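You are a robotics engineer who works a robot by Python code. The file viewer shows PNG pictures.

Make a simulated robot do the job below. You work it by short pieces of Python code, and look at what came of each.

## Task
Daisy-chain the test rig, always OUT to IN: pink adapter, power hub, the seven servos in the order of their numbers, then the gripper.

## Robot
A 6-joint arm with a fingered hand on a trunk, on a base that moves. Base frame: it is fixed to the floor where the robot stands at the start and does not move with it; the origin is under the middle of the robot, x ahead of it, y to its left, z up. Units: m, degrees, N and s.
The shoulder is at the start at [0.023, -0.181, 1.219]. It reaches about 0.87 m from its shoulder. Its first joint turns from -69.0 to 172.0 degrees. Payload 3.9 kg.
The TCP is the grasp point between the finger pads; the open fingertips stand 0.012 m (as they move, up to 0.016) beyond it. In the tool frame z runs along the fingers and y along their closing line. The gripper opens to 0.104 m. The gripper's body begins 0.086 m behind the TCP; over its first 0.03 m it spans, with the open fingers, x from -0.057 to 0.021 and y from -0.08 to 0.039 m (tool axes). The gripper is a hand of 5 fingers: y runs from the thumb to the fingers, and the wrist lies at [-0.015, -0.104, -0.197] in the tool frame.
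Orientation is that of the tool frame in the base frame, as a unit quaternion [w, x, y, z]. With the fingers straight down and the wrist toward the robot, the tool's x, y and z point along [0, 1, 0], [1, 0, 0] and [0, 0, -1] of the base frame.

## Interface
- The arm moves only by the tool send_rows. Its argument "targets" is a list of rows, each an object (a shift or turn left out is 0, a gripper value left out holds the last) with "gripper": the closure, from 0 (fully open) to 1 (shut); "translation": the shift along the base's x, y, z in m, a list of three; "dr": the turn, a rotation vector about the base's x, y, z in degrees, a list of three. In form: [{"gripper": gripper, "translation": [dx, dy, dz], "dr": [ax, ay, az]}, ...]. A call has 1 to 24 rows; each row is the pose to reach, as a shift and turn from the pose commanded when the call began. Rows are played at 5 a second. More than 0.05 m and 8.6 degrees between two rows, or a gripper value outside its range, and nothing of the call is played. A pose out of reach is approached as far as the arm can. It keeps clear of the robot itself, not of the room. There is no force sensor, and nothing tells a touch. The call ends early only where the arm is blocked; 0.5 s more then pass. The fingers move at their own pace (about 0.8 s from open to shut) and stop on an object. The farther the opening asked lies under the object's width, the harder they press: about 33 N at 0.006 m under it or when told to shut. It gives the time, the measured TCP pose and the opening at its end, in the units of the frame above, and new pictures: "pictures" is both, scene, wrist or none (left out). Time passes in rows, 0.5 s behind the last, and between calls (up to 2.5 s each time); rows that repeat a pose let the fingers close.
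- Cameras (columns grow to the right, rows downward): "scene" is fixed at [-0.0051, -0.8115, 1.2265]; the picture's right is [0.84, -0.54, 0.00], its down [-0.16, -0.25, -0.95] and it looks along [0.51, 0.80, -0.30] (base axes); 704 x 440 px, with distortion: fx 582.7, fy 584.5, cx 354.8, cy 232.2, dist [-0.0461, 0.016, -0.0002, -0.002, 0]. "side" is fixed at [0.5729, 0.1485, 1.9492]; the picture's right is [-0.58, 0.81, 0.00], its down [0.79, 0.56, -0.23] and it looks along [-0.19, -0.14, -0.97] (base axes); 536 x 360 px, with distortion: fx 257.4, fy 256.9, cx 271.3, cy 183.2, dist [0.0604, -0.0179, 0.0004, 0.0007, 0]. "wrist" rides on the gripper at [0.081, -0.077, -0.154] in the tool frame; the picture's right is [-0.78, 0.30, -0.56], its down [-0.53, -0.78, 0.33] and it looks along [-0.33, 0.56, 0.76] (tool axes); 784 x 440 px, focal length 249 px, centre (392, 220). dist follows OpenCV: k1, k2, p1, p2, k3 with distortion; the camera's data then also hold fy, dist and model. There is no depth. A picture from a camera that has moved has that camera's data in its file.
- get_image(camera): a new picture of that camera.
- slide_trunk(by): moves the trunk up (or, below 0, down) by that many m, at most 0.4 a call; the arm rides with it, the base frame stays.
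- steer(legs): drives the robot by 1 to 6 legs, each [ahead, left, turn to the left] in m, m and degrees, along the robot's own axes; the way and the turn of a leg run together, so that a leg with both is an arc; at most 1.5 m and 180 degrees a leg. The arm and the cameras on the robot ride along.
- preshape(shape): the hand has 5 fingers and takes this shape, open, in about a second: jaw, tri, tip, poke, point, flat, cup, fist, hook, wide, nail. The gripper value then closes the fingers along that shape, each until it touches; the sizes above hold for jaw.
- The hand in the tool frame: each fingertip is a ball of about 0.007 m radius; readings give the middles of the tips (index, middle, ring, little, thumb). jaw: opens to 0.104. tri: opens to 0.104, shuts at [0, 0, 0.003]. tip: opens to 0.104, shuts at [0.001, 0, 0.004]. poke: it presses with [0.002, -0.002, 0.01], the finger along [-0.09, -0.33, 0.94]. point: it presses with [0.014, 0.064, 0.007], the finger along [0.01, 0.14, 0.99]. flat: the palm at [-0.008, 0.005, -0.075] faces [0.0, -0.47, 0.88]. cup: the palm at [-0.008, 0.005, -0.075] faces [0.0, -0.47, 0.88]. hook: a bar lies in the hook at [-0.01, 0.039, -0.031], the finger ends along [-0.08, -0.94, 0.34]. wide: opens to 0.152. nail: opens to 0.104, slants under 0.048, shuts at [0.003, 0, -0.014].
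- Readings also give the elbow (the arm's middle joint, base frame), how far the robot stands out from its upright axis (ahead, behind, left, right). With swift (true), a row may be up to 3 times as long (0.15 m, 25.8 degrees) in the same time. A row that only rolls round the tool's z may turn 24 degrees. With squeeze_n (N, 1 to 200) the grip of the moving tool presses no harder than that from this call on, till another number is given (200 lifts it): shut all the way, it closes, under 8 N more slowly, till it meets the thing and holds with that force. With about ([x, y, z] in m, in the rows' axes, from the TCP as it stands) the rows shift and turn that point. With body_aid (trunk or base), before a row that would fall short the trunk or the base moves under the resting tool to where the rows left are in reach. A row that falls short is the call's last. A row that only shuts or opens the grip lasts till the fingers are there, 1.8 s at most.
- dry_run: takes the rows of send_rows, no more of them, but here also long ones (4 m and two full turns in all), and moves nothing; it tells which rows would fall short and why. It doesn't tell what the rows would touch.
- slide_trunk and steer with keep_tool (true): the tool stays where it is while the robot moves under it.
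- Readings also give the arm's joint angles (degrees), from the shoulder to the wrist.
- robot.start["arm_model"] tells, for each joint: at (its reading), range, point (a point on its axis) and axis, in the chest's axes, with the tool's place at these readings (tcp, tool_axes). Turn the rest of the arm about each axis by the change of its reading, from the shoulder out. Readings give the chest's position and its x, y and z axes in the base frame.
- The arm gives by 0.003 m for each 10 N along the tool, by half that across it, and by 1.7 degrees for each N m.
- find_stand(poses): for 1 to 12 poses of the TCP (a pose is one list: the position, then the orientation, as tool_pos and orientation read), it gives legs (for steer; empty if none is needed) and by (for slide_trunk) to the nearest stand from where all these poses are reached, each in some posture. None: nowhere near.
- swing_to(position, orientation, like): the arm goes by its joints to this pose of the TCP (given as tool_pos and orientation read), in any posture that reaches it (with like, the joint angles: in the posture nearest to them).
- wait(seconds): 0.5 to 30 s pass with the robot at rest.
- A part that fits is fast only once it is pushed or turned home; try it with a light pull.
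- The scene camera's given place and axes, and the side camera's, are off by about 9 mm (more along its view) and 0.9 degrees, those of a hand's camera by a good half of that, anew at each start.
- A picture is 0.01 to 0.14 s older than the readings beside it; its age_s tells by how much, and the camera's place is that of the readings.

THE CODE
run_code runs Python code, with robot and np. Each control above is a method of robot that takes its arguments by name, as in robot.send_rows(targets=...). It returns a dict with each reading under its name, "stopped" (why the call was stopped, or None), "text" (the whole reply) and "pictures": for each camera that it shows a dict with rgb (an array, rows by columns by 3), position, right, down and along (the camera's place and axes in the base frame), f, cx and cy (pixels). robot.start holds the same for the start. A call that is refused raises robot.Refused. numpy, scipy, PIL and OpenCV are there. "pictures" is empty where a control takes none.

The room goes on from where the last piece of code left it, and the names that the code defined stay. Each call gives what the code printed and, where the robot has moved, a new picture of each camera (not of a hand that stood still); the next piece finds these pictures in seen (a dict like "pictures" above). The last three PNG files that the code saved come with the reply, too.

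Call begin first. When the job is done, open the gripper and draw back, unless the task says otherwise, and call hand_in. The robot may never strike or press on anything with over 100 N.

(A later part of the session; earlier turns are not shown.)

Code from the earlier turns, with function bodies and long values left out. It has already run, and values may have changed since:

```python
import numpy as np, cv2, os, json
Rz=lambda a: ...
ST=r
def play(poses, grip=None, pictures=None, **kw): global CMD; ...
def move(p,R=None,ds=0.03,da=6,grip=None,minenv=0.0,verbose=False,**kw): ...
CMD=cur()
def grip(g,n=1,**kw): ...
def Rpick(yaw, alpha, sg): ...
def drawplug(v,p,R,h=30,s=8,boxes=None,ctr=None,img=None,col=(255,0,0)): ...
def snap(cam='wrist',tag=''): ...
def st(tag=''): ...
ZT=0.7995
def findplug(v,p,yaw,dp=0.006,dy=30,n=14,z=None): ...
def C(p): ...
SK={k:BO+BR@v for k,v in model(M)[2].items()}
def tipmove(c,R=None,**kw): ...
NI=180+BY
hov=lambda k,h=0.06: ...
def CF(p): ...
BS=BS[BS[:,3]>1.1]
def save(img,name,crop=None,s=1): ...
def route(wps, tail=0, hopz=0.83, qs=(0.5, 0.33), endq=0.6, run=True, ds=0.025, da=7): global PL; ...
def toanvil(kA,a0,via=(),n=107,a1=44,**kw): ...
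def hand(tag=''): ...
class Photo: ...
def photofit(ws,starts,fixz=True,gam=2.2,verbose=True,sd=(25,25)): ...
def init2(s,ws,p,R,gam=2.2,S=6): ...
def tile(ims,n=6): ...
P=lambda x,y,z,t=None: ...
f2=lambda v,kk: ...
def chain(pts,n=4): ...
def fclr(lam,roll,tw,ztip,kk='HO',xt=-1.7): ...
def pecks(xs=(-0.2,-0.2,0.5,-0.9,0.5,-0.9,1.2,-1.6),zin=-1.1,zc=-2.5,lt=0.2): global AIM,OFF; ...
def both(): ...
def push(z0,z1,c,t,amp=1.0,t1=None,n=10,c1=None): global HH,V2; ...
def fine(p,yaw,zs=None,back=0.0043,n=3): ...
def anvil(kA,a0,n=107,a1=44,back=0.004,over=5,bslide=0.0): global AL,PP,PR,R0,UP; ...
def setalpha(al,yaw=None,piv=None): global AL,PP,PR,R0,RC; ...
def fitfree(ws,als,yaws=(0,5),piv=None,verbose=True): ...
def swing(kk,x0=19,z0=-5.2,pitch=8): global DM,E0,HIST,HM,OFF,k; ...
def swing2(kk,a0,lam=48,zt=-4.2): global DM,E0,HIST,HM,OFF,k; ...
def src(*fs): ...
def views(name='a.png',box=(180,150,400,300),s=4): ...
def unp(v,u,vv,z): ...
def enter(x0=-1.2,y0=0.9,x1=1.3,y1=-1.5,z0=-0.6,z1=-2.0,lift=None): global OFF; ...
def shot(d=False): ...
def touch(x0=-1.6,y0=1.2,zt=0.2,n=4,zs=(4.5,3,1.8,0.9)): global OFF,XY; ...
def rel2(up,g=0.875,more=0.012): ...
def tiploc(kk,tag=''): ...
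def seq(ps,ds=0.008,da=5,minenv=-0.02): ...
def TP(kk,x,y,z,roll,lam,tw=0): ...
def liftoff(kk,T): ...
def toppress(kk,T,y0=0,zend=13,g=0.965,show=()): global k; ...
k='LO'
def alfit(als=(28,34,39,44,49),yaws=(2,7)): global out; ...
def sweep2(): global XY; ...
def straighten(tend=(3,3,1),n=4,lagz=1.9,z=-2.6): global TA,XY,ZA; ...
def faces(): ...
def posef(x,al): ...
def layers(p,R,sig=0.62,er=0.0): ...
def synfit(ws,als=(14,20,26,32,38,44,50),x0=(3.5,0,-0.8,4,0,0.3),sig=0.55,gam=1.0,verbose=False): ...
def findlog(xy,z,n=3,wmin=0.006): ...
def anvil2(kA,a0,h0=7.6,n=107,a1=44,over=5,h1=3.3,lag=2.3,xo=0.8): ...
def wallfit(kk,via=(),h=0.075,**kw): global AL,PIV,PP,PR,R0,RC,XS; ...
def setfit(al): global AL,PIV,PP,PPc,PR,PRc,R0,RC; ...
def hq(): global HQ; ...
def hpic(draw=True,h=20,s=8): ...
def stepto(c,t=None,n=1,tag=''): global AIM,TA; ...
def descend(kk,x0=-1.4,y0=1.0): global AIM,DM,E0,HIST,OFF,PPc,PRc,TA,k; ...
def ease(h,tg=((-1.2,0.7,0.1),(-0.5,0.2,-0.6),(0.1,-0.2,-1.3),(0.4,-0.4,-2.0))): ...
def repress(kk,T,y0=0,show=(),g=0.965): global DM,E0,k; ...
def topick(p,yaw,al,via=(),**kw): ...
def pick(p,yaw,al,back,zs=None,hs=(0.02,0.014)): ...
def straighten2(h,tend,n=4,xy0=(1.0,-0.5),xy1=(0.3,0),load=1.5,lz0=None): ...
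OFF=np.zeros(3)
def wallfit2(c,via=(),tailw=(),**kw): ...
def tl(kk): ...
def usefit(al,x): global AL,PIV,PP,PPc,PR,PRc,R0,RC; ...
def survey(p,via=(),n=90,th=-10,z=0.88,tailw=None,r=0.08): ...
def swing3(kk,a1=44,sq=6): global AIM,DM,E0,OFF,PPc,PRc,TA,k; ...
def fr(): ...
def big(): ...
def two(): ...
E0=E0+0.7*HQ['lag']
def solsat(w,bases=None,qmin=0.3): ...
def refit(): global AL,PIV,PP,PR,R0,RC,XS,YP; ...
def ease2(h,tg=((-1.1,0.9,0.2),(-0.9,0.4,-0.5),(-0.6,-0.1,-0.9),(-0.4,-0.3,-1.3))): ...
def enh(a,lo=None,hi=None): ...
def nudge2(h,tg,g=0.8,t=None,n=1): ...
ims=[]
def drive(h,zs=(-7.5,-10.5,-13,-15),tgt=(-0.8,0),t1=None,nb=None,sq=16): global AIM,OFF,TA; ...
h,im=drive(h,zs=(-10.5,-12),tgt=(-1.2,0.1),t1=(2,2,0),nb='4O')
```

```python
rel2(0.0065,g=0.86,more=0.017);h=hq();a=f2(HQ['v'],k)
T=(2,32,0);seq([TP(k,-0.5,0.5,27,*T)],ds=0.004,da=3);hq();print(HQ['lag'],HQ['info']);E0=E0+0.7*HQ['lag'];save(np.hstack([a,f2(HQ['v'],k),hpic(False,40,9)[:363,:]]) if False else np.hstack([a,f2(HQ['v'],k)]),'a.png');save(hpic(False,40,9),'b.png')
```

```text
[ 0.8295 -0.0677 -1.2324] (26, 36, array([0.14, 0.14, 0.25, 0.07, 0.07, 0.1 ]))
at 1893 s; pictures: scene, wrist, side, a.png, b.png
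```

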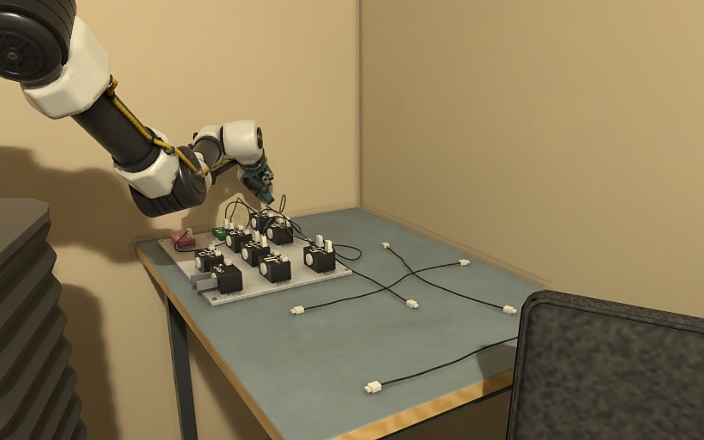

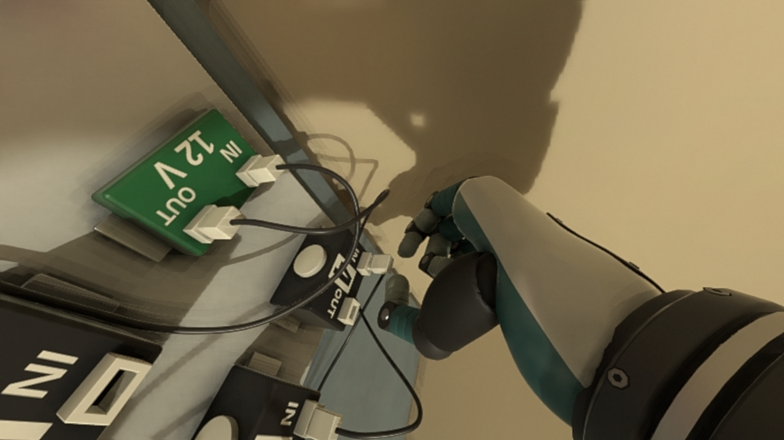

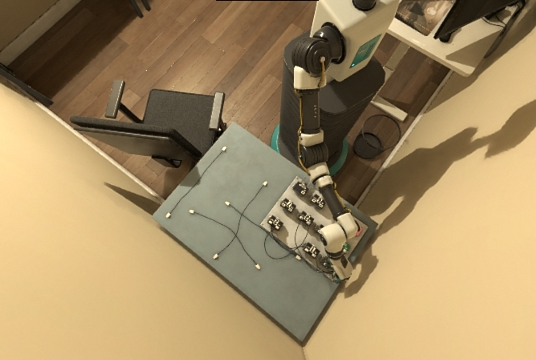

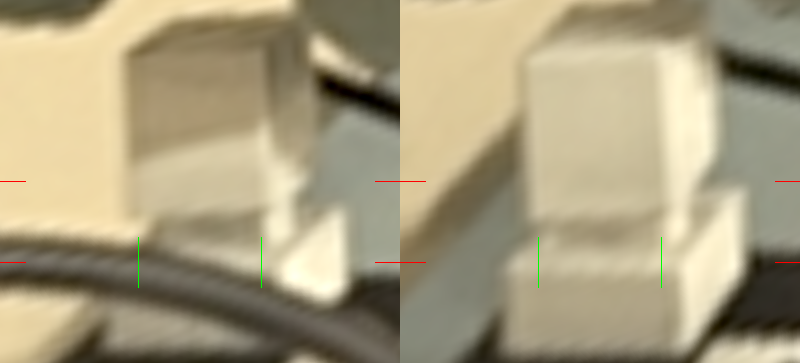

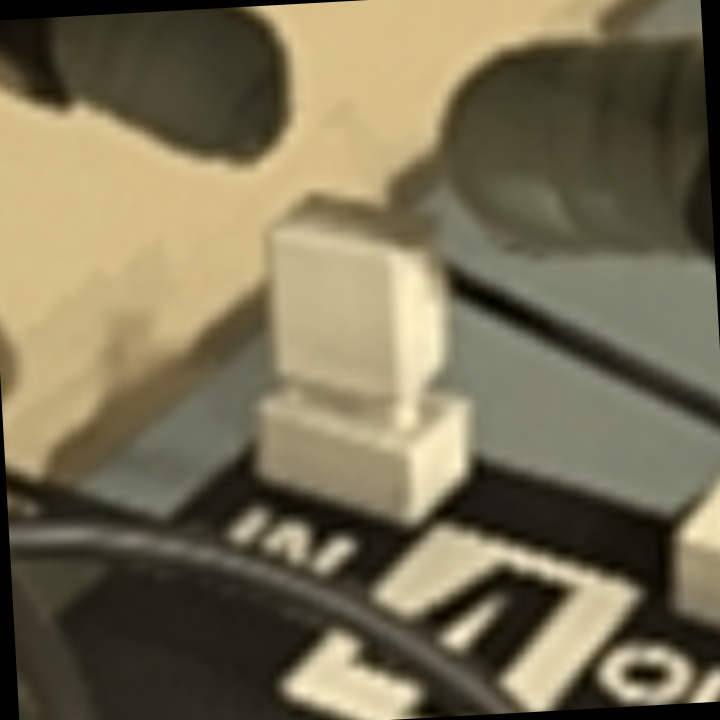

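```python
def toppress2(kk,T,y0=0,x0=0,z0=26,zend=13.5,g=0.975,show=()):
    global k
    k=kk;ims=[]
    play([TP(kk,-0.5+x0,y0,z0,*T)]*2);grip(g,3,squeeze_n=20)
    play([TP(kk,-0.5+x0*(1-s),y0*(1-s),z0-1-(z0-21.5)*s,*T) for s in np.linspace(0,1,5)])
    play([TP(kk,-0.8+1.0*np.sin(4*np.pi*s),0.5*np.sin(2*np.pi*s),20.5-3.5*s,*T) for s in np.linspace(0,1,9)[1:]])
    play([TP(kk,-0.8+1.2*np.sin(4*np.pi*s),0.2+0.6*np.sin(2*np.pi*s),17-(17-zend)*min(1,2*s),*T) for s in np.linspace(0,1,11)[1:]]);r,v2=tiploc(kk);ims+=[f2(v2,kk)]
    liftoff(kk,T);h,v2=hand();return np.hstack(ims+[f2(v2,q) for q in (kk,)+tuple(show)])
im=toppress2('4I',T,y0=0.4,z0=25,g=0.98,show=('4O',));save(im,'a.png')
```

```text
lag [-0.3  0.9  6.6] hand [-2.95 -0.57  7.5 ] (25, 33) [0.13 0.11 0.23] 0.004
  tips [[-1.2, 8.5, 18.0], [0.2, -11.2, 21.1]]
 lag [ 0.2  0.1 -0.6] hand [-22.21  -1.58  16.79] (35, 48) [0.16 0.08 0.24] 0.0101
at 1904 s; pictures: scene, wrist, side, a.png
```

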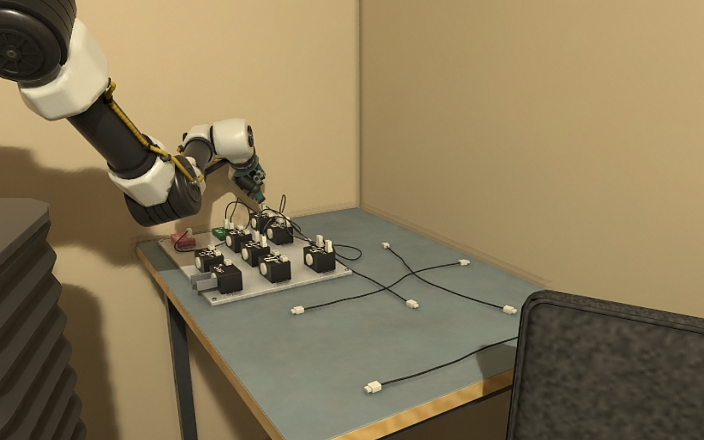

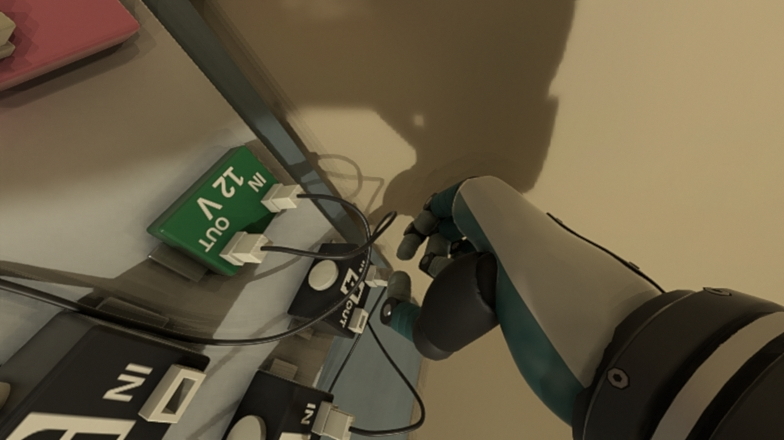

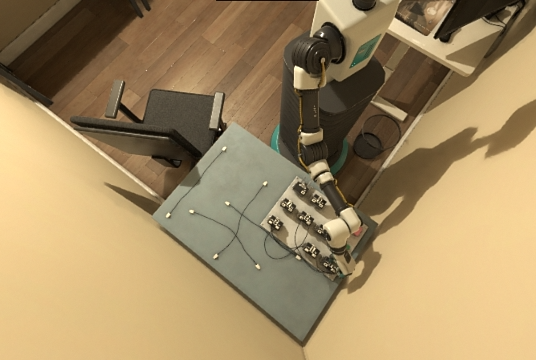

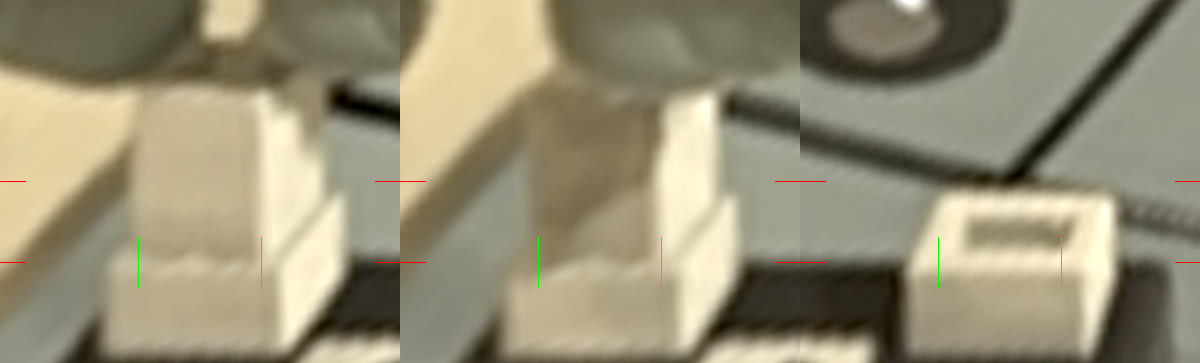

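```python
move(CMD[0]+[0.005,-0.005,0.05],ds=0.012)
for c_ in ((0.64,0.05),(0.66,0.15),(0.68,0.25)):
  for th_ in (-10,-26):
    r=[]
    for n_ in (270,300,330,0,30):
        o=[x for x in solsat([*c_,0.806,n_,th_],BS[::3],0.5) if x[2][4]<0 and abs(x[2][3])<80];r.append('%d:%d/%d'%(n_,sum(x[2][5]<0 for x in o),sum(x[2][5]>0 for x in o)))
    print(c_,th_,r)
s_=CF(robot.get_image(camera='scene')['pictures']['scene'])
for nm,(u,v) in dict(F1=(386,245),F2=(510,310),C1=(297,310),C2=(464,263),E2=(412,304),A1=(373,387)).items(): print(nm,np.round(unp(s_,u,v,ZT+0.004),3))
```

```text
(0.64, 0.05) -10 ['270:0/0', '300:2/0', '330:0/2', '0:0/25', '30:0/20']
(0.64, 0.05) -26 ['270:0/0', '300:2/0', '330:12/2', '0:0/4', '30:2/0']
(0.66, 0.15) -10 ['270:0/0', '300:0/0', '330:0/0', '0:0/15', '30:0/19']
(0.66, 0.15) -26 ['270:0/0', '300:0/0', '330:2/1', '0:0/0', '30:0/5']
(0.68, 0.25) -10 ['270:0/0', '300:0/0', '330:0/0', '0:0/4', '30:0/18']
(0.68, 0.25) -26 ['270:0/0', '300:0/0', '330:0/0', '0:0/0', '30:0/0']
F1 [0.694 0.16  0.804]
F2 [ 0.673 -0.218  0.804]
C1 [ 0.381 -0.027  0.804]
C2 [ 0.76  -0.015  0.804]
E2 [ 0.553 -0.111  0.804]
A1 [ 0.357 -0.282  0.804]
at 1906 s; pictures: scene, wrist, side
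```

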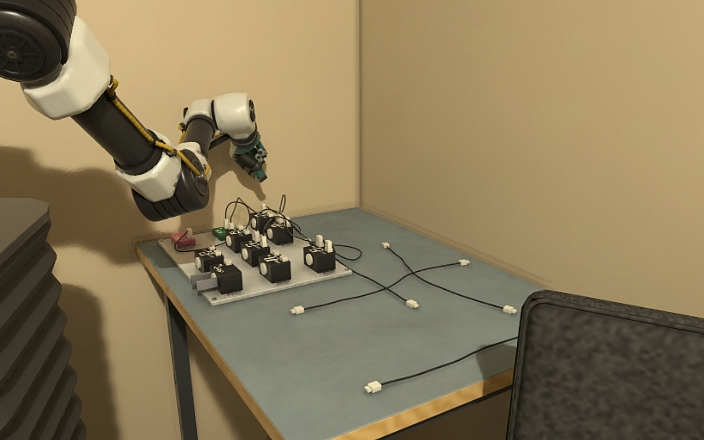

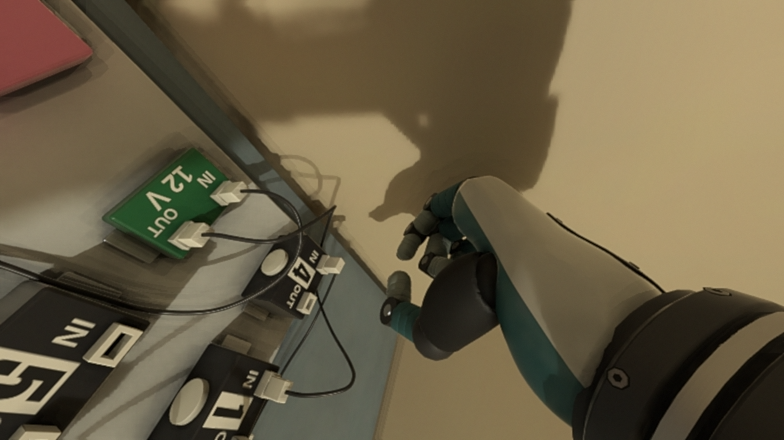

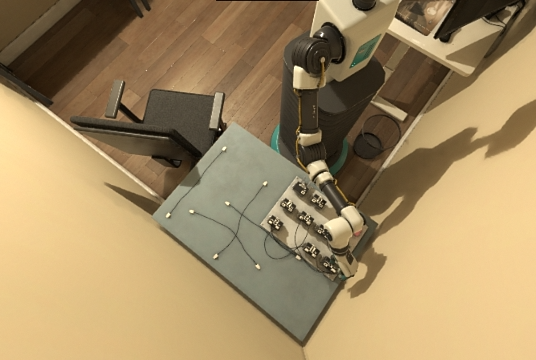

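```python
p=np.array([0.694,0.160,ZT+0.004])
v,im=survey(p,via=[[0.53,0.36,0.99,170,25],[0.62,0.22,0.98,120,0]],n=85,th=-15,z=0.865,tailw=[[p[0],p[1],0.807,80,-26]],r=0.05)
p,yaw,s_=findplug(v,p,80,0.004,15);print(np.round(p,4),yaw,s_);save(np.hstack([im,cv2.resize(drawplug(v,p,Rz(yaw),h=26,s=7),im.shape[:2])]),'a.png')
```

```text
base [-0.13 -0.03 68.6   1.25] poses 0 3 u 1.3 [ 40.  20.  69.  10. -61. -38.] [ 41.  28.  77.  16. -74. -28.]
base [-0.13 -0.   43.39  1.17] poses 3 16 u 1.07 [ 64.  -5.  65.   0. -80. -42.] [ 53.  18.  41.   3. -47.  52.]
planned in 6 s
hop to [-0.134 -0.002 43.5    1.172] want [-0.127 -0.    43.389  1.17 ] u 0.94 tool moved [-2.9  2.9 -1.5] q [ 64.  -5.  64.   0. -80. -42.]
[0.6935 0.1566 0.8033] 74.36697958586461 42.72956671953488
at 1919 s; pictures: scene, wrist, side, a.png
```

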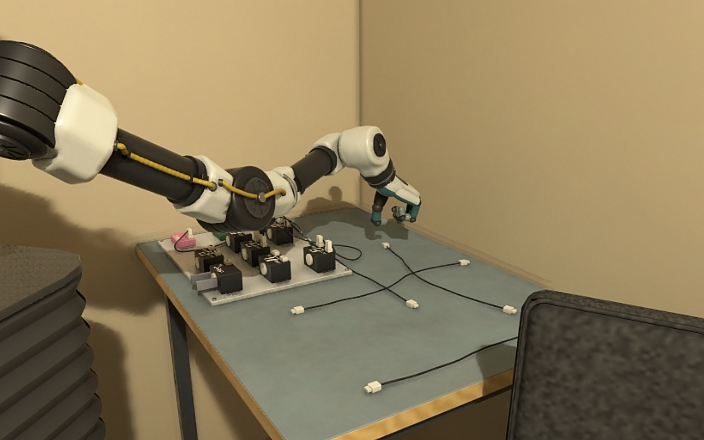

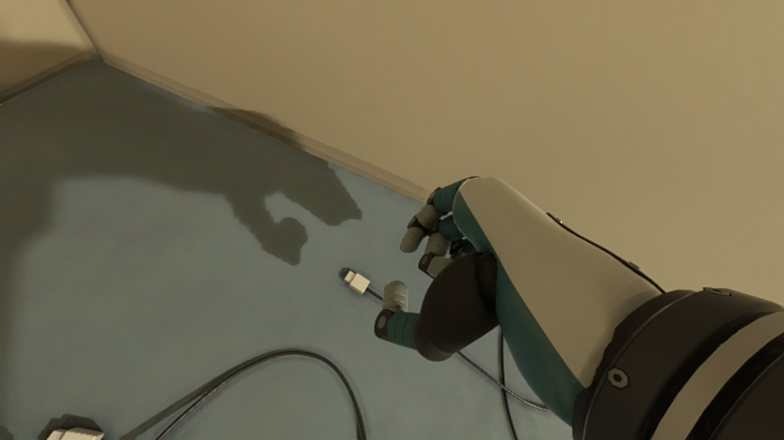

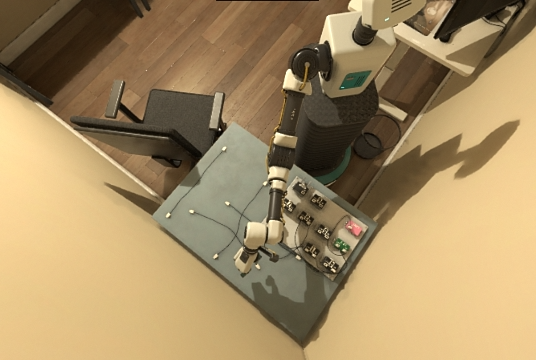

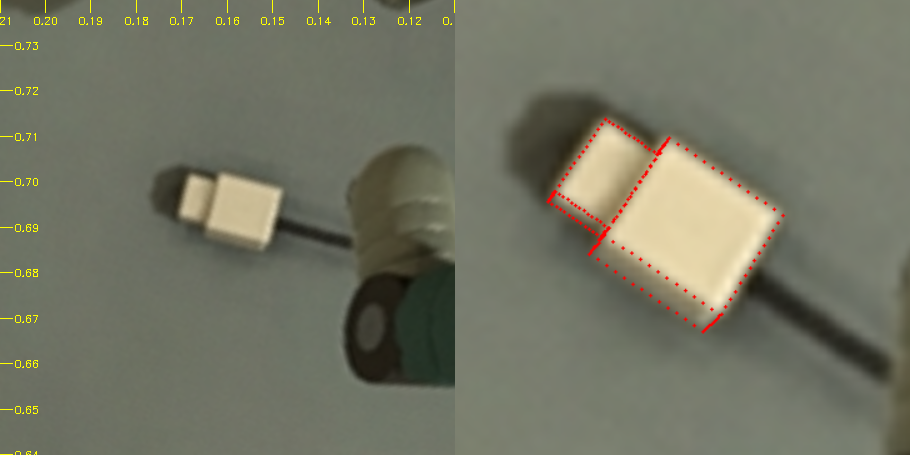

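```python
p,yaw,s_,a=topick(p,yaw,26)
p,yaw,im=pick(p,yaw,26,back=0.0025);save(np.hstack([a,im]),'a.png')
```

```text
same stand, u 0.87
planned in 0 s
[0.693  0.1574 0.8033] 73.9 32
plug [0.6928 0.1565 0.8033] 74.7 spread [0.51 0.33 0.  ] scores [40, 45] bias [ 0.8 -0.  -0.4]
down dp [-0.2  0.   0.8] w 0.0237 [0.0017, 0.0196, -0.0131] [0.0017, -0.0194, -0.0149]
tip mid rel plug [-2.  -1.1  5.1] 75.3 56
shut dp [-0.6 -0.9  1.4] w 0.0089 [0.0027, 0.0092, -0.0136] [0.0032, -0.0121, -0.016]
up dp [-1.4  0.2  0.8] w 0.008 [0.0036, 0.011, -0.0138] [0.0032, -0.0121, -0.016]
at 1927 s; pictures: scene, wrist, side, a.png
```

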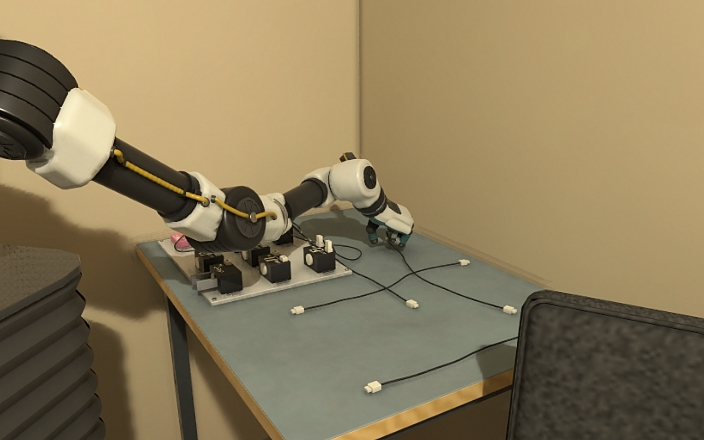

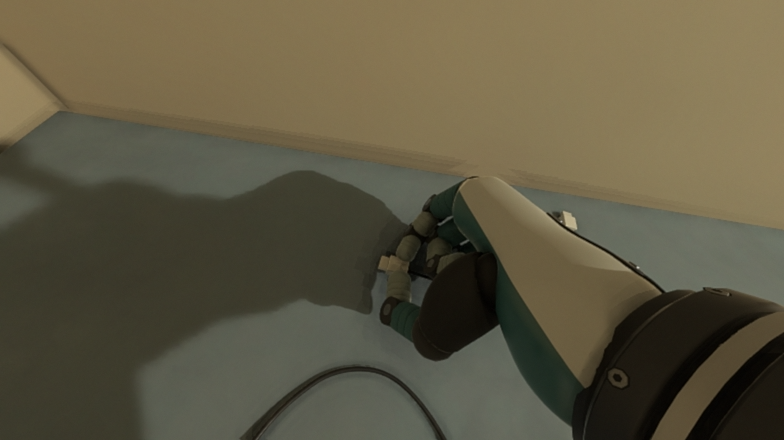

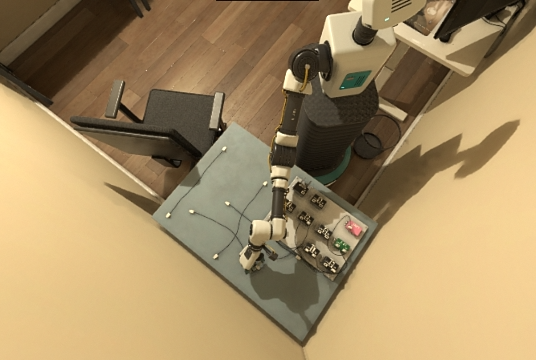

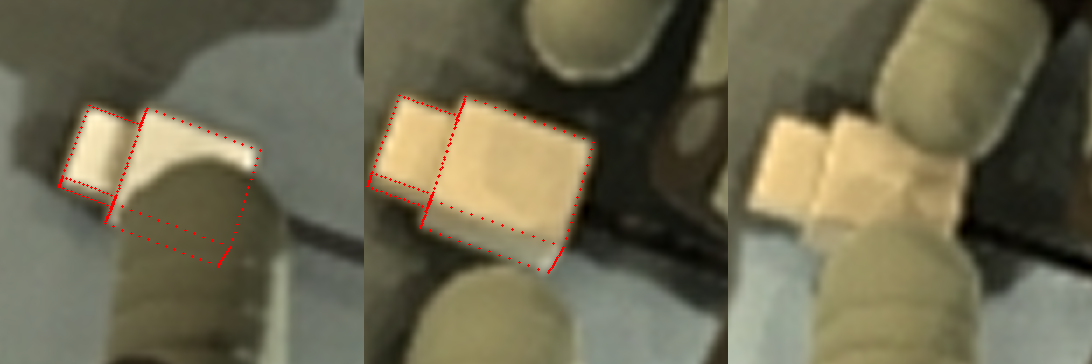

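```python
def anvil3(a0,**kw):
    T_=np.array(ST['fingertips'])[[0,4]];ym=(T_[0,1]+T_[1,1])/2;SK['A']=SK['7O']+[-ym,0,0]
    try: return anvil2('A',a0,**{**dict(h0=7.4,n=89,h1=3.9,lag=1.6,over=3,xo=1.5),**kw})
    finally: del SK['A']
toanvil('7O',26,via=[[0.68,0.13,0.88,78,-26],[0.60,0.05,0.92,85,-26],[0.47,0.05,0.92,89,-26]],n=89,hopz=0.85);st('at anvil')
im=anvil3(26);save(im,'a.png')
```

```text
same stand, u 0.33
planned in 0 s
at anvil dp [-0.6  0.5 -0.9] w 0.0079 [0.0036, 0.011, -0.0138] [0.0032, -0.0121, -0.016]
loc e [-0.  1. -1.] d [ 1.5 -1.   0.7 -0.   0.1  0.1] (96, 120, array([0.14, 0.12, 0.3 , 0.08, 0.12, 0.04]))
loc e [0.7 0.8 0.5] d [ 0.2 -1.  -0.2 -0.1  0.   0.1] (111, 140, array([0.11, 0.1 , 0.32, 0.09, 0.08, 0.03]))
loc e [-0.7  1.4  1.3] d [-0.9 -1.3 -0.4 -0.   0.2  0.1] (122, 156, array([0.12, 0.14, 0.28, 0.07, 0.09, 0.04]))
tip mid over rim [-1.  -1.   5.8] lag 1.6 0.0084
loc e [0.4 0.9 1.1] d [ 0.7  0.2 -0.2 -0.   0.2  0.2] (114, 147, array([0.13, 0.16, 0.29, 0.07, 0.09, 0.04]))
tip mid over rim [ 0.1 -1.5  3.6] lag 1.3 0.0079
lifted dp [-1.1  1.5 -0.2] w 0.0068 [0.0044, 0.0095, -0.0146] [0.0022, -0.011, -0.0162]
at 1944 s; pictures: scene, wrist, side, a.png
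```

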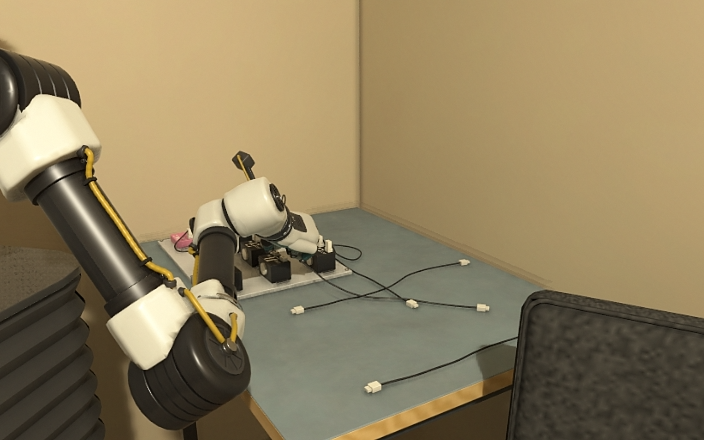

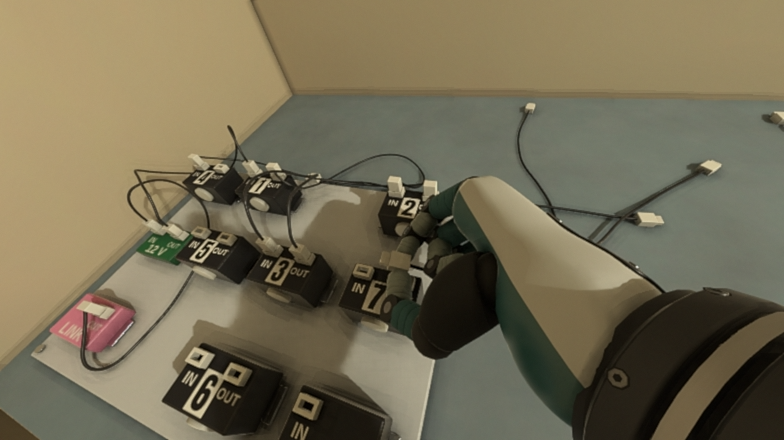

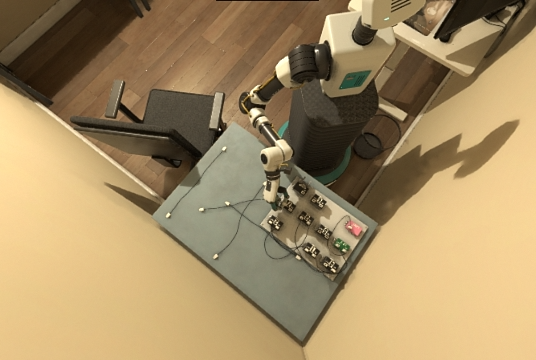

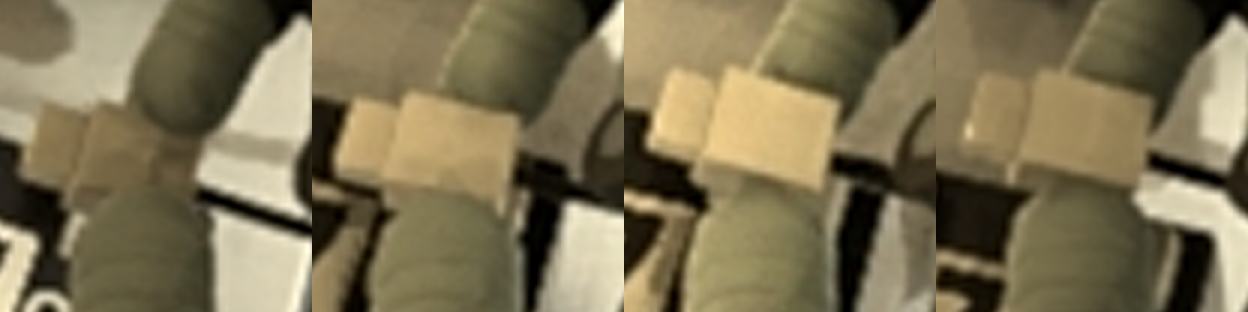

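```python
ZP=1.5
im=wallfit2((0.44,0.06,0.935),via=[[0.43,0.08,0.90,100,-35],[0.44,0.06,0.92,145,5]],tailw=[[*(hov('7O',0.02)+[0.012,0,0]),NI,53],[*(hov('7O',-0.005)+[0.012,0,0]),NI,53]]);save(im,'a.png')
```

```text
base [-0.13 -0.   43.5   1.17] poses 0 0 u 1.1 [-10.  38. 129.  13. -56.  88.] [-10.  38. 129.  13. -56.  88.]
base [-0.21 -0.1  49.83  1.17] poses 0 19 u 1.3 [ 11.  28. 110.  13. -61.  77.] [ 15.  16. 108.   4. -57. -51.]
planned in 6 s
hop to [-0.205 -0.103 49.8    1.17 ] want [-0.208 -0.104 49.835  1.17 ] u 0.94 tool moved [ 1.   7.4 -0.7] q [ 12.  26. 110.  12. -63.  76.]
hover dp [ 0.6 -0.2 -0.2] w 0.0058 [0.0044, 0.0095, -0.0146] [0.0028, -0.0111, -0.0156]
26:324 32:345 38:367 44:398 50:433 56:467 | alpha 26.0 x [ 2.2 -0.2  2.4  2.9  4.9  1. ]
YP 0.8000000000000004
at 1955 s; pictures: scene, wrist, side, a.png
```

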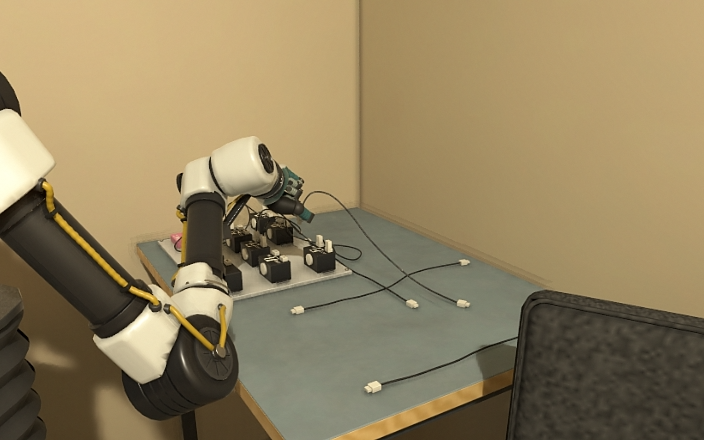

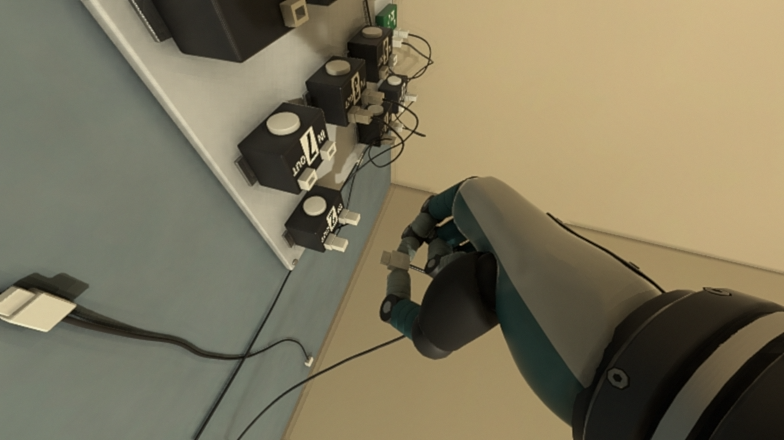

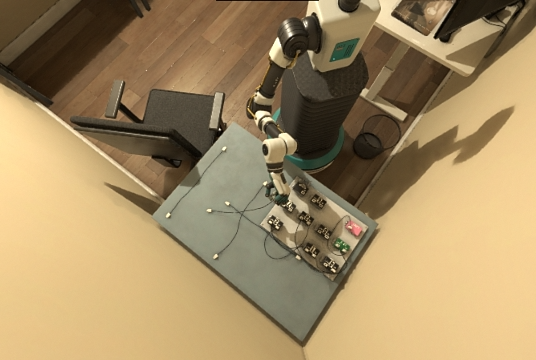

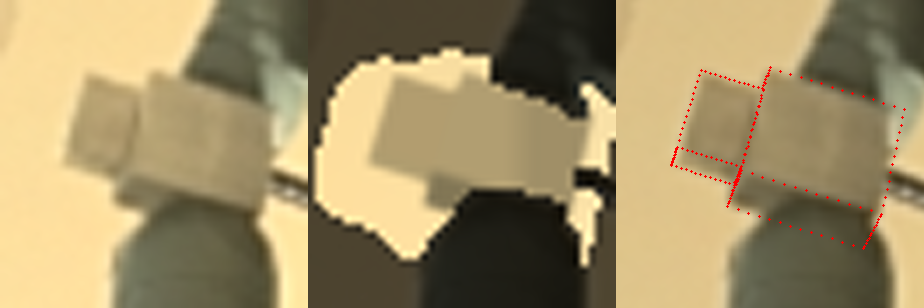

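```python
c=np.array([0.345,-0.10]);n_=165
route([[0.41,-0.01,0.92,172,10],[*c,0.87,n_,-24],[*c,0.83,n_,-24],[*c,0.806,n_,-24]],tail=1,hopz=0.85)
R=Rpick(n_,24,1);tipmove(np.r_[c,ZT+0.014],R,ds=0.006,minenv=-0.01);tipmove(np.r_[c,ZT+0.0065],R,ds=0.003,minenv=-0.02);st('down')
grip(0.88,4,squeeze_n=5);grip(0.77,2);tipmove(np.r_[c,ZT+0.03],R,ds=0.006,minenv=-0.02)
w=snap();p,yaw,s_=findplug(C(w),np.r_[c+Rz(n_)[:2,0]*0.002,ZT+0.004],n_,0.005,20);print(np.round(p,4),yaw,s_);save(drawplug(C(w),p,Rz(yaw),h=40,s=7),'a.png')
```

```text
base [-0.2  -0.1  49.8   1.17] poses 0 0 u 1.3 [ 14.  30. 118.  11. -65. -44.] [ 14.  30. 118.  11. -65. -44.]
base [-0.3  -0.14 41.97  1.17] poses 0 12 u 1.3 [ 39.  14.  89.  13. -60. -67.] [ 34.  41.  69.  78. -89. -35.]
planned in 8 s
hop to [-0.304 -0.134 42.     1.169] want [-0.3   -0.136 41.974  1.17 ] u 0.94 tool moved [-0.7 -0.4 -1.2] q [ 39.  13.  89.  13. -60. -67.]
down dp [1.6 0.7 1.8] w 0.0054 [0.0037, 0.0077, -0.0139] [0.0013, -0.0112, -0.0147]
[ 0.3405 -0.0959  0.8033] 207.83168843702617 55.54014146387141
at 1969 s; pictures: scene, wrist, side, a.png
```

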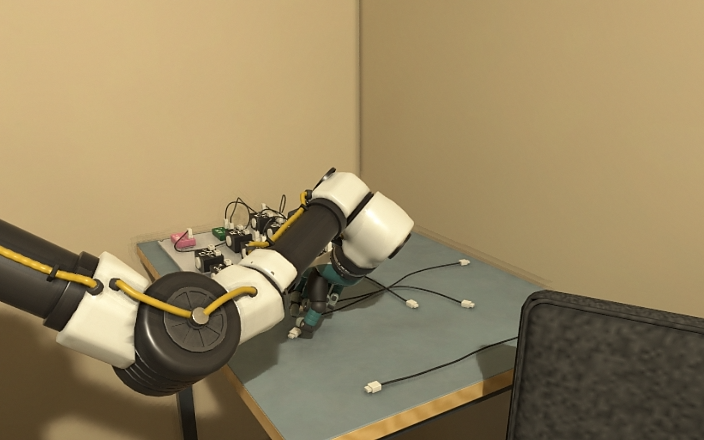

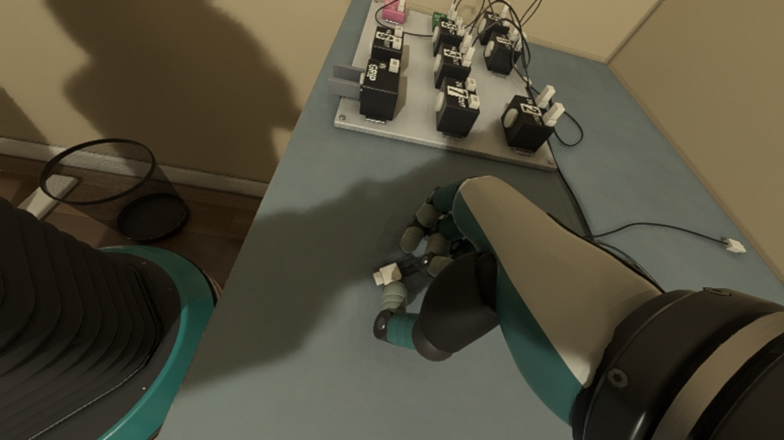

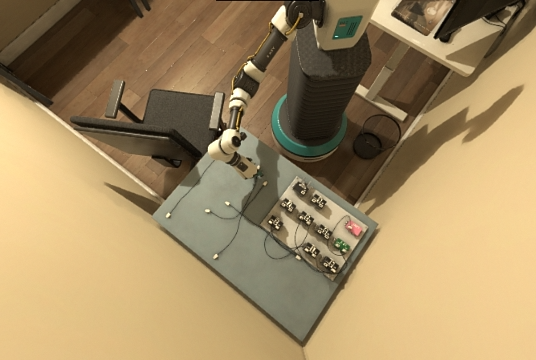

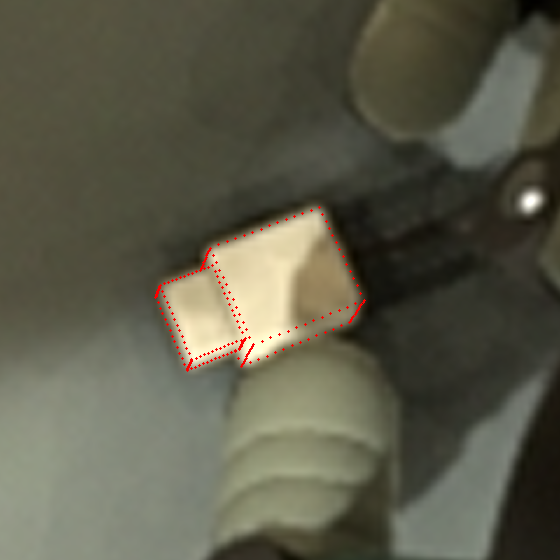

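```python
p,yaw,s_,a=topick(p,yaw,26,via=[[*c,0.86,180,-26]])
p,yaw,im=pick(p,yaw,26,back=0.0007);save(np.hstack([a,im]),'a.png')
```

```text
base [-0.3  -0.13 42.    1.17] poses 0 1 u 1.13 [ 35.  43.  71.  79. -91. -32.] [ 41.  41.  65.  78. -99. -38.]
base [-0.14 -0.22 58.85  1.33] poses 1 8 u 1.27 [ -9.  46.  93.  85. -58. -27.] [ 12.  36.  74.  79. -95. -57.]
planned in 7 s
hop to [-0.145 -0.224 58.1    1.332] want [-0.14  -0.222 58.854  1.33 ] u 0.88 tool moved [-0.3 -2.7  1.4] q [ -9.  46.  93.  84. -59. -26.]
[ 0.3422 -0.0961  0.8033] 205.6 29
plug [ 0.3416 -0.0962  0.8033] 205.6 spread [0.16 0.19 0.  ] scores [34, 41] bias [-1.7  1.4 -0.1]
down dp [1.2 0.  0.6] w 0.0238 [0.0024, 0.0193, -0.013] [0.0028, -0.0208, -0.0148]
tip mid rel plug [-1.8 -1.   5.1] 205.5 52
tip mid rel plug [0.3 0.2 5.1] 205.3 51
tip mid rel plug [-0.7  0.8  5.1] 205.5 50
shut dp [1.2 0.3 1.4] w 0.0088 [0.0022, 0.0102, -0.0138] [0.0029, -0.0133, -0.0158]
up dp [ 2.3 -0.3  1. ] w 0.0078 [0.0041, 0.0106, -0.0144] [0.003, -0.013, -0.0145]
at 1989 s; pictures: scene, wrist, side, a.png
```

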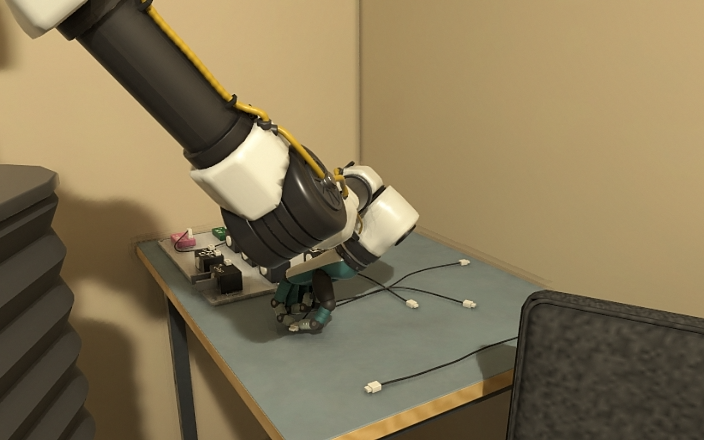

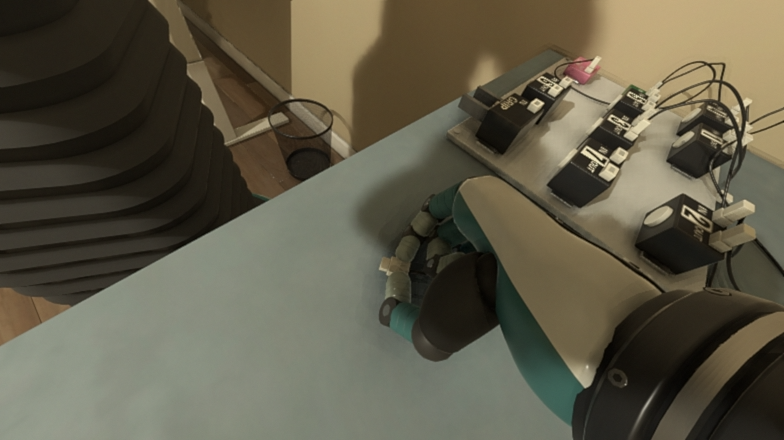

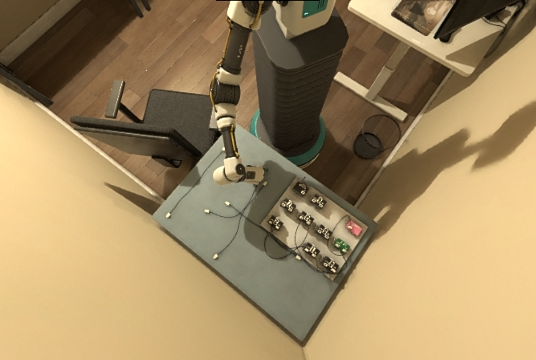

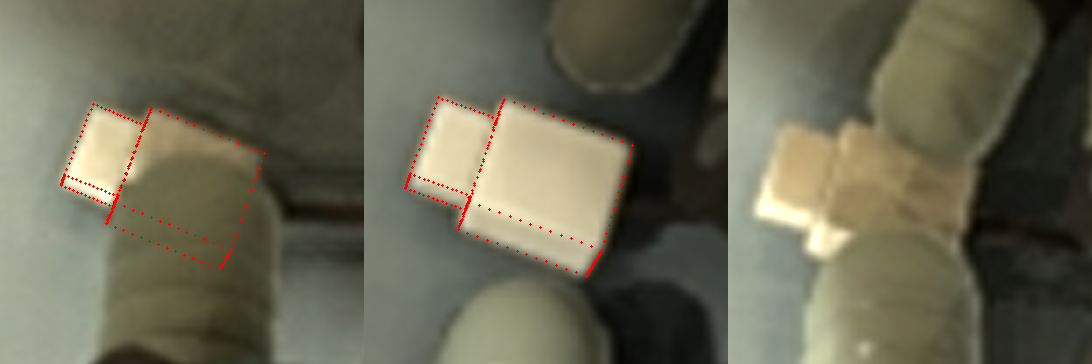

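```python
toanvil('7O',26,via=[[0.35,-0.08,0.88,195,-26],[0.39,-0.02,0.91,140,-26],[0.42,0.05,0.91,95,-26]],n=89,hopz=0.85);st('at anvil')
im=anvil3(26,xo=-0.3,h1=4.5);save(im,'a.png')
```

```text
base [-0.14 -0.22 58.1   1.33] poses 0 11 u 1.3 [ 16.  33.  64.  75. -93. -63.] [  2.  23.  99.  16. -57.  50.]
base [-0.13 -0.22 71.29  1.33] poses 11 19 u 1.3 [-23.  46. 108.  11. -45.  86.] [ -6.  22.  90. -17. -39. 108.]
planned in 7 s
hop to [-0.132 -0.218 72.     1.332] want [-0.132 -0.216 71.295  1.33 ] u 0.94 tool moved [-0.4  0.5 -0.8] q [-24.  47. 109.  10. -44.  88.]
at anvil dp [-0.2 -0.3 -1.2] w 0.0075 [0.0041, 0.0106, -0.0144] [0.003, -0.013, -0.0145]
loc e [ 0.6 -0.3 -0.4] d [ 0.1 -0.8  0.5  0.   0.1  0.1] (94, 117, array([0.12, 0.11, 0.29, 0.08, 0.11, 0.04]))
loc e [ 0.7 -0.3 -0.2] d [ 1.  -1.   1.3  0.  -0.   0.1] (103, 131, array([0.1 , 0.11, 0.27, 0.07, 0.08, 0.04]))
loc e [0.4 0.2 1.1] d [ 1.1 -0.2 -0.3 -0.1  0.1  0.2] (125, 158, array([0.11, 0.13, 0.32, 0.08, 0.1 , 0.04]))
tip mid over rim [-0.2  0.9  6. ] lag 1.4 0.0077
loc e [ 0.7 -0.1  1.1] d [ 0.2  0.4 -0.8  0.   0.1  0.1] (108, 141, array([0.11, 0.17, 0.29, 0.07, 0.09, 0.04]))
tip mid over rim [0.  0.5 4.5] lag 1.4 0.0076
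lifted dp [-0.9  0.8  0.2] w 0.0072 [0.0032, 0.0096, -0.0134] [0.0027, -0.0129, -0.0153]
at 2010 s; pictures: scene, wrist, side, a.png
```

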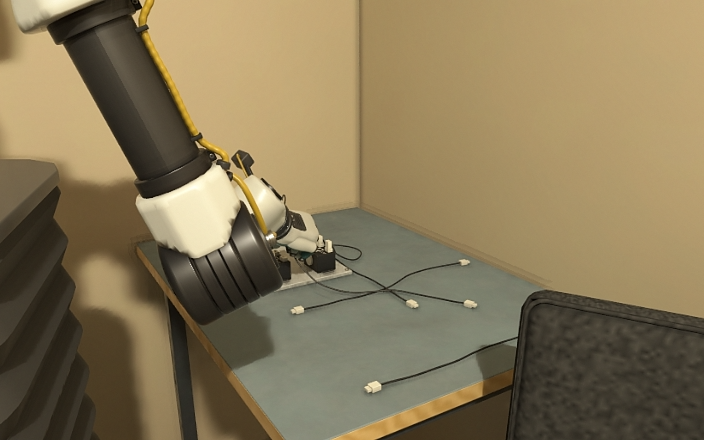

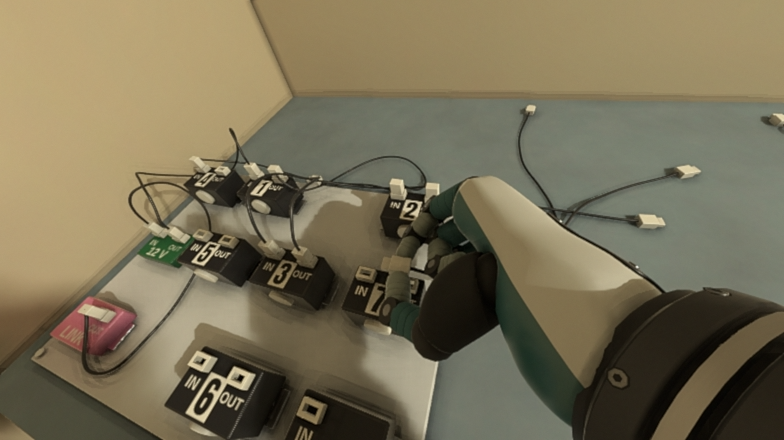

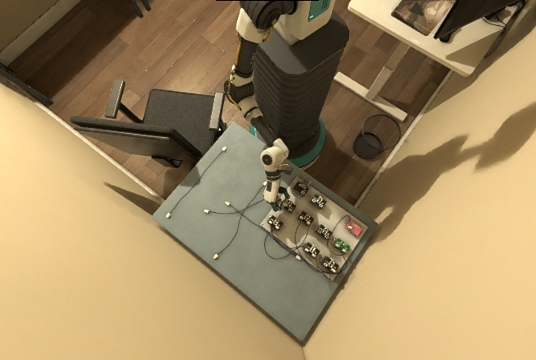

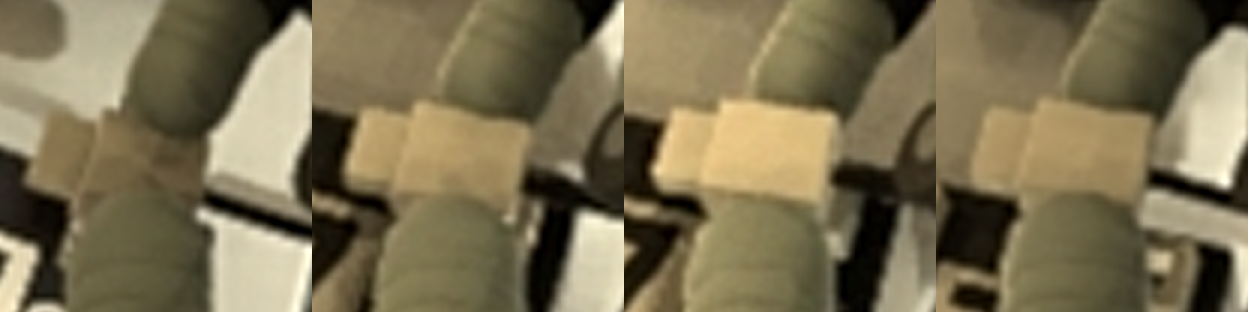

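```python
route([[0.45,0.05,0.91,89,-38],[0.60,0.04,0.98,89,-30],[0.68,0.18,1.05,89,-25],[0.70,0.33,1.11,89,-25]],hopz=0.85);st('high')
```

```text
base [-0.13 -0.22 72.    1.33] poses 0 10 u 1.3 [ -7.  23.  88. -18. -38. 111.] [ 30.  41.  62.  16. -57.  69.]
base [-0.01 -0.02 55.42  1.33] poses 10 18 u 1.27 [ -5.  50. 110.  20. -64.  86.] [ 51.  13.  64.  -6. -74.  57.]
planned in 10 s
hop to [-0.01  -0.02  55.6    1.331] want [-0.008 -0.016 55.421  1.33 ] u 0.94 tool moved [-4.3  1.4  0.8] q [ -5.  50. 110.  19. -64.  87.]
high dp [ 1.2  2.4 -0.6] w 0.0071 [0.0032, 0.0096, -0.0134] [0.0027, -0.0129, -0.0153]
at 2024 s; pictures: scene, wrist, side
```

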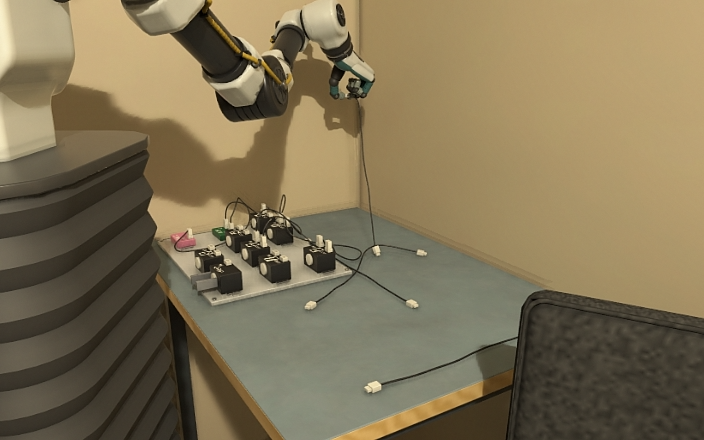

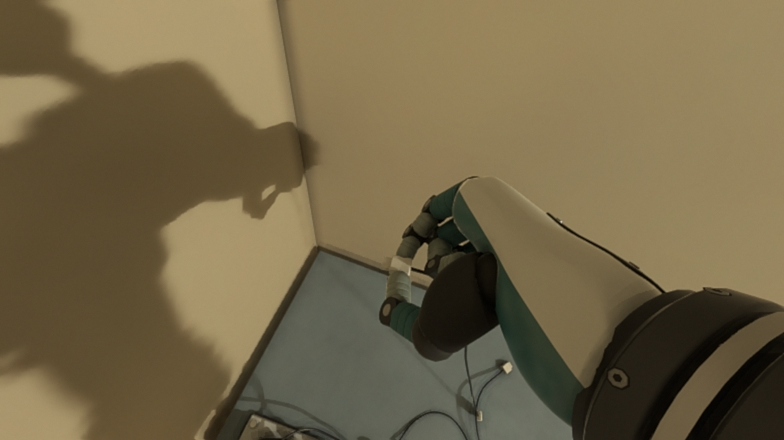

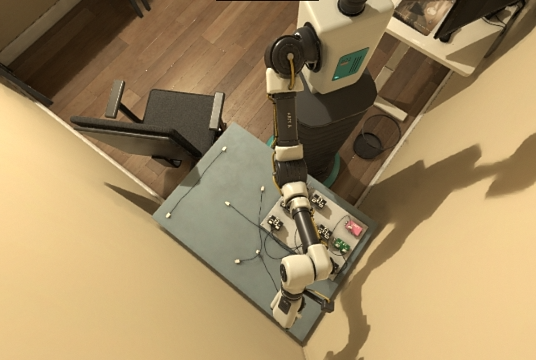

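```python
a=robot.get_image(camera='scene')['pictures']['scene']['rgb'];save(cv2.resize(a[200:330,290:460],None,fx=7,fy=7,interpolation=cv2.INTER_CUBIC),'a.png')
route([[0.68,0.24,1.13,89,-25],[0.67,0.19,1.16,89,-25],[0.67,0.19,1.19,89,-25]],hopz=0.85);st('high')
a=robot.get_image(camera='scene')['pictures']['scene']['rgb'];save(cv2.resize(a[200:330,290:460],None,fx=7,fy=7,interpolation=cv2.INTER_CUBIC),'b.png')
```

```text
same stand, u 1.3
planned in 0 s
high dp [ 1.1  1.2 -0.6] w 0.0071 [0.0032, 0.0096, -0.0134] [0.0027, -0.0129, -0.0153]
at 2030 s; pictures: scene, wrist, side, a.png, b.png
```

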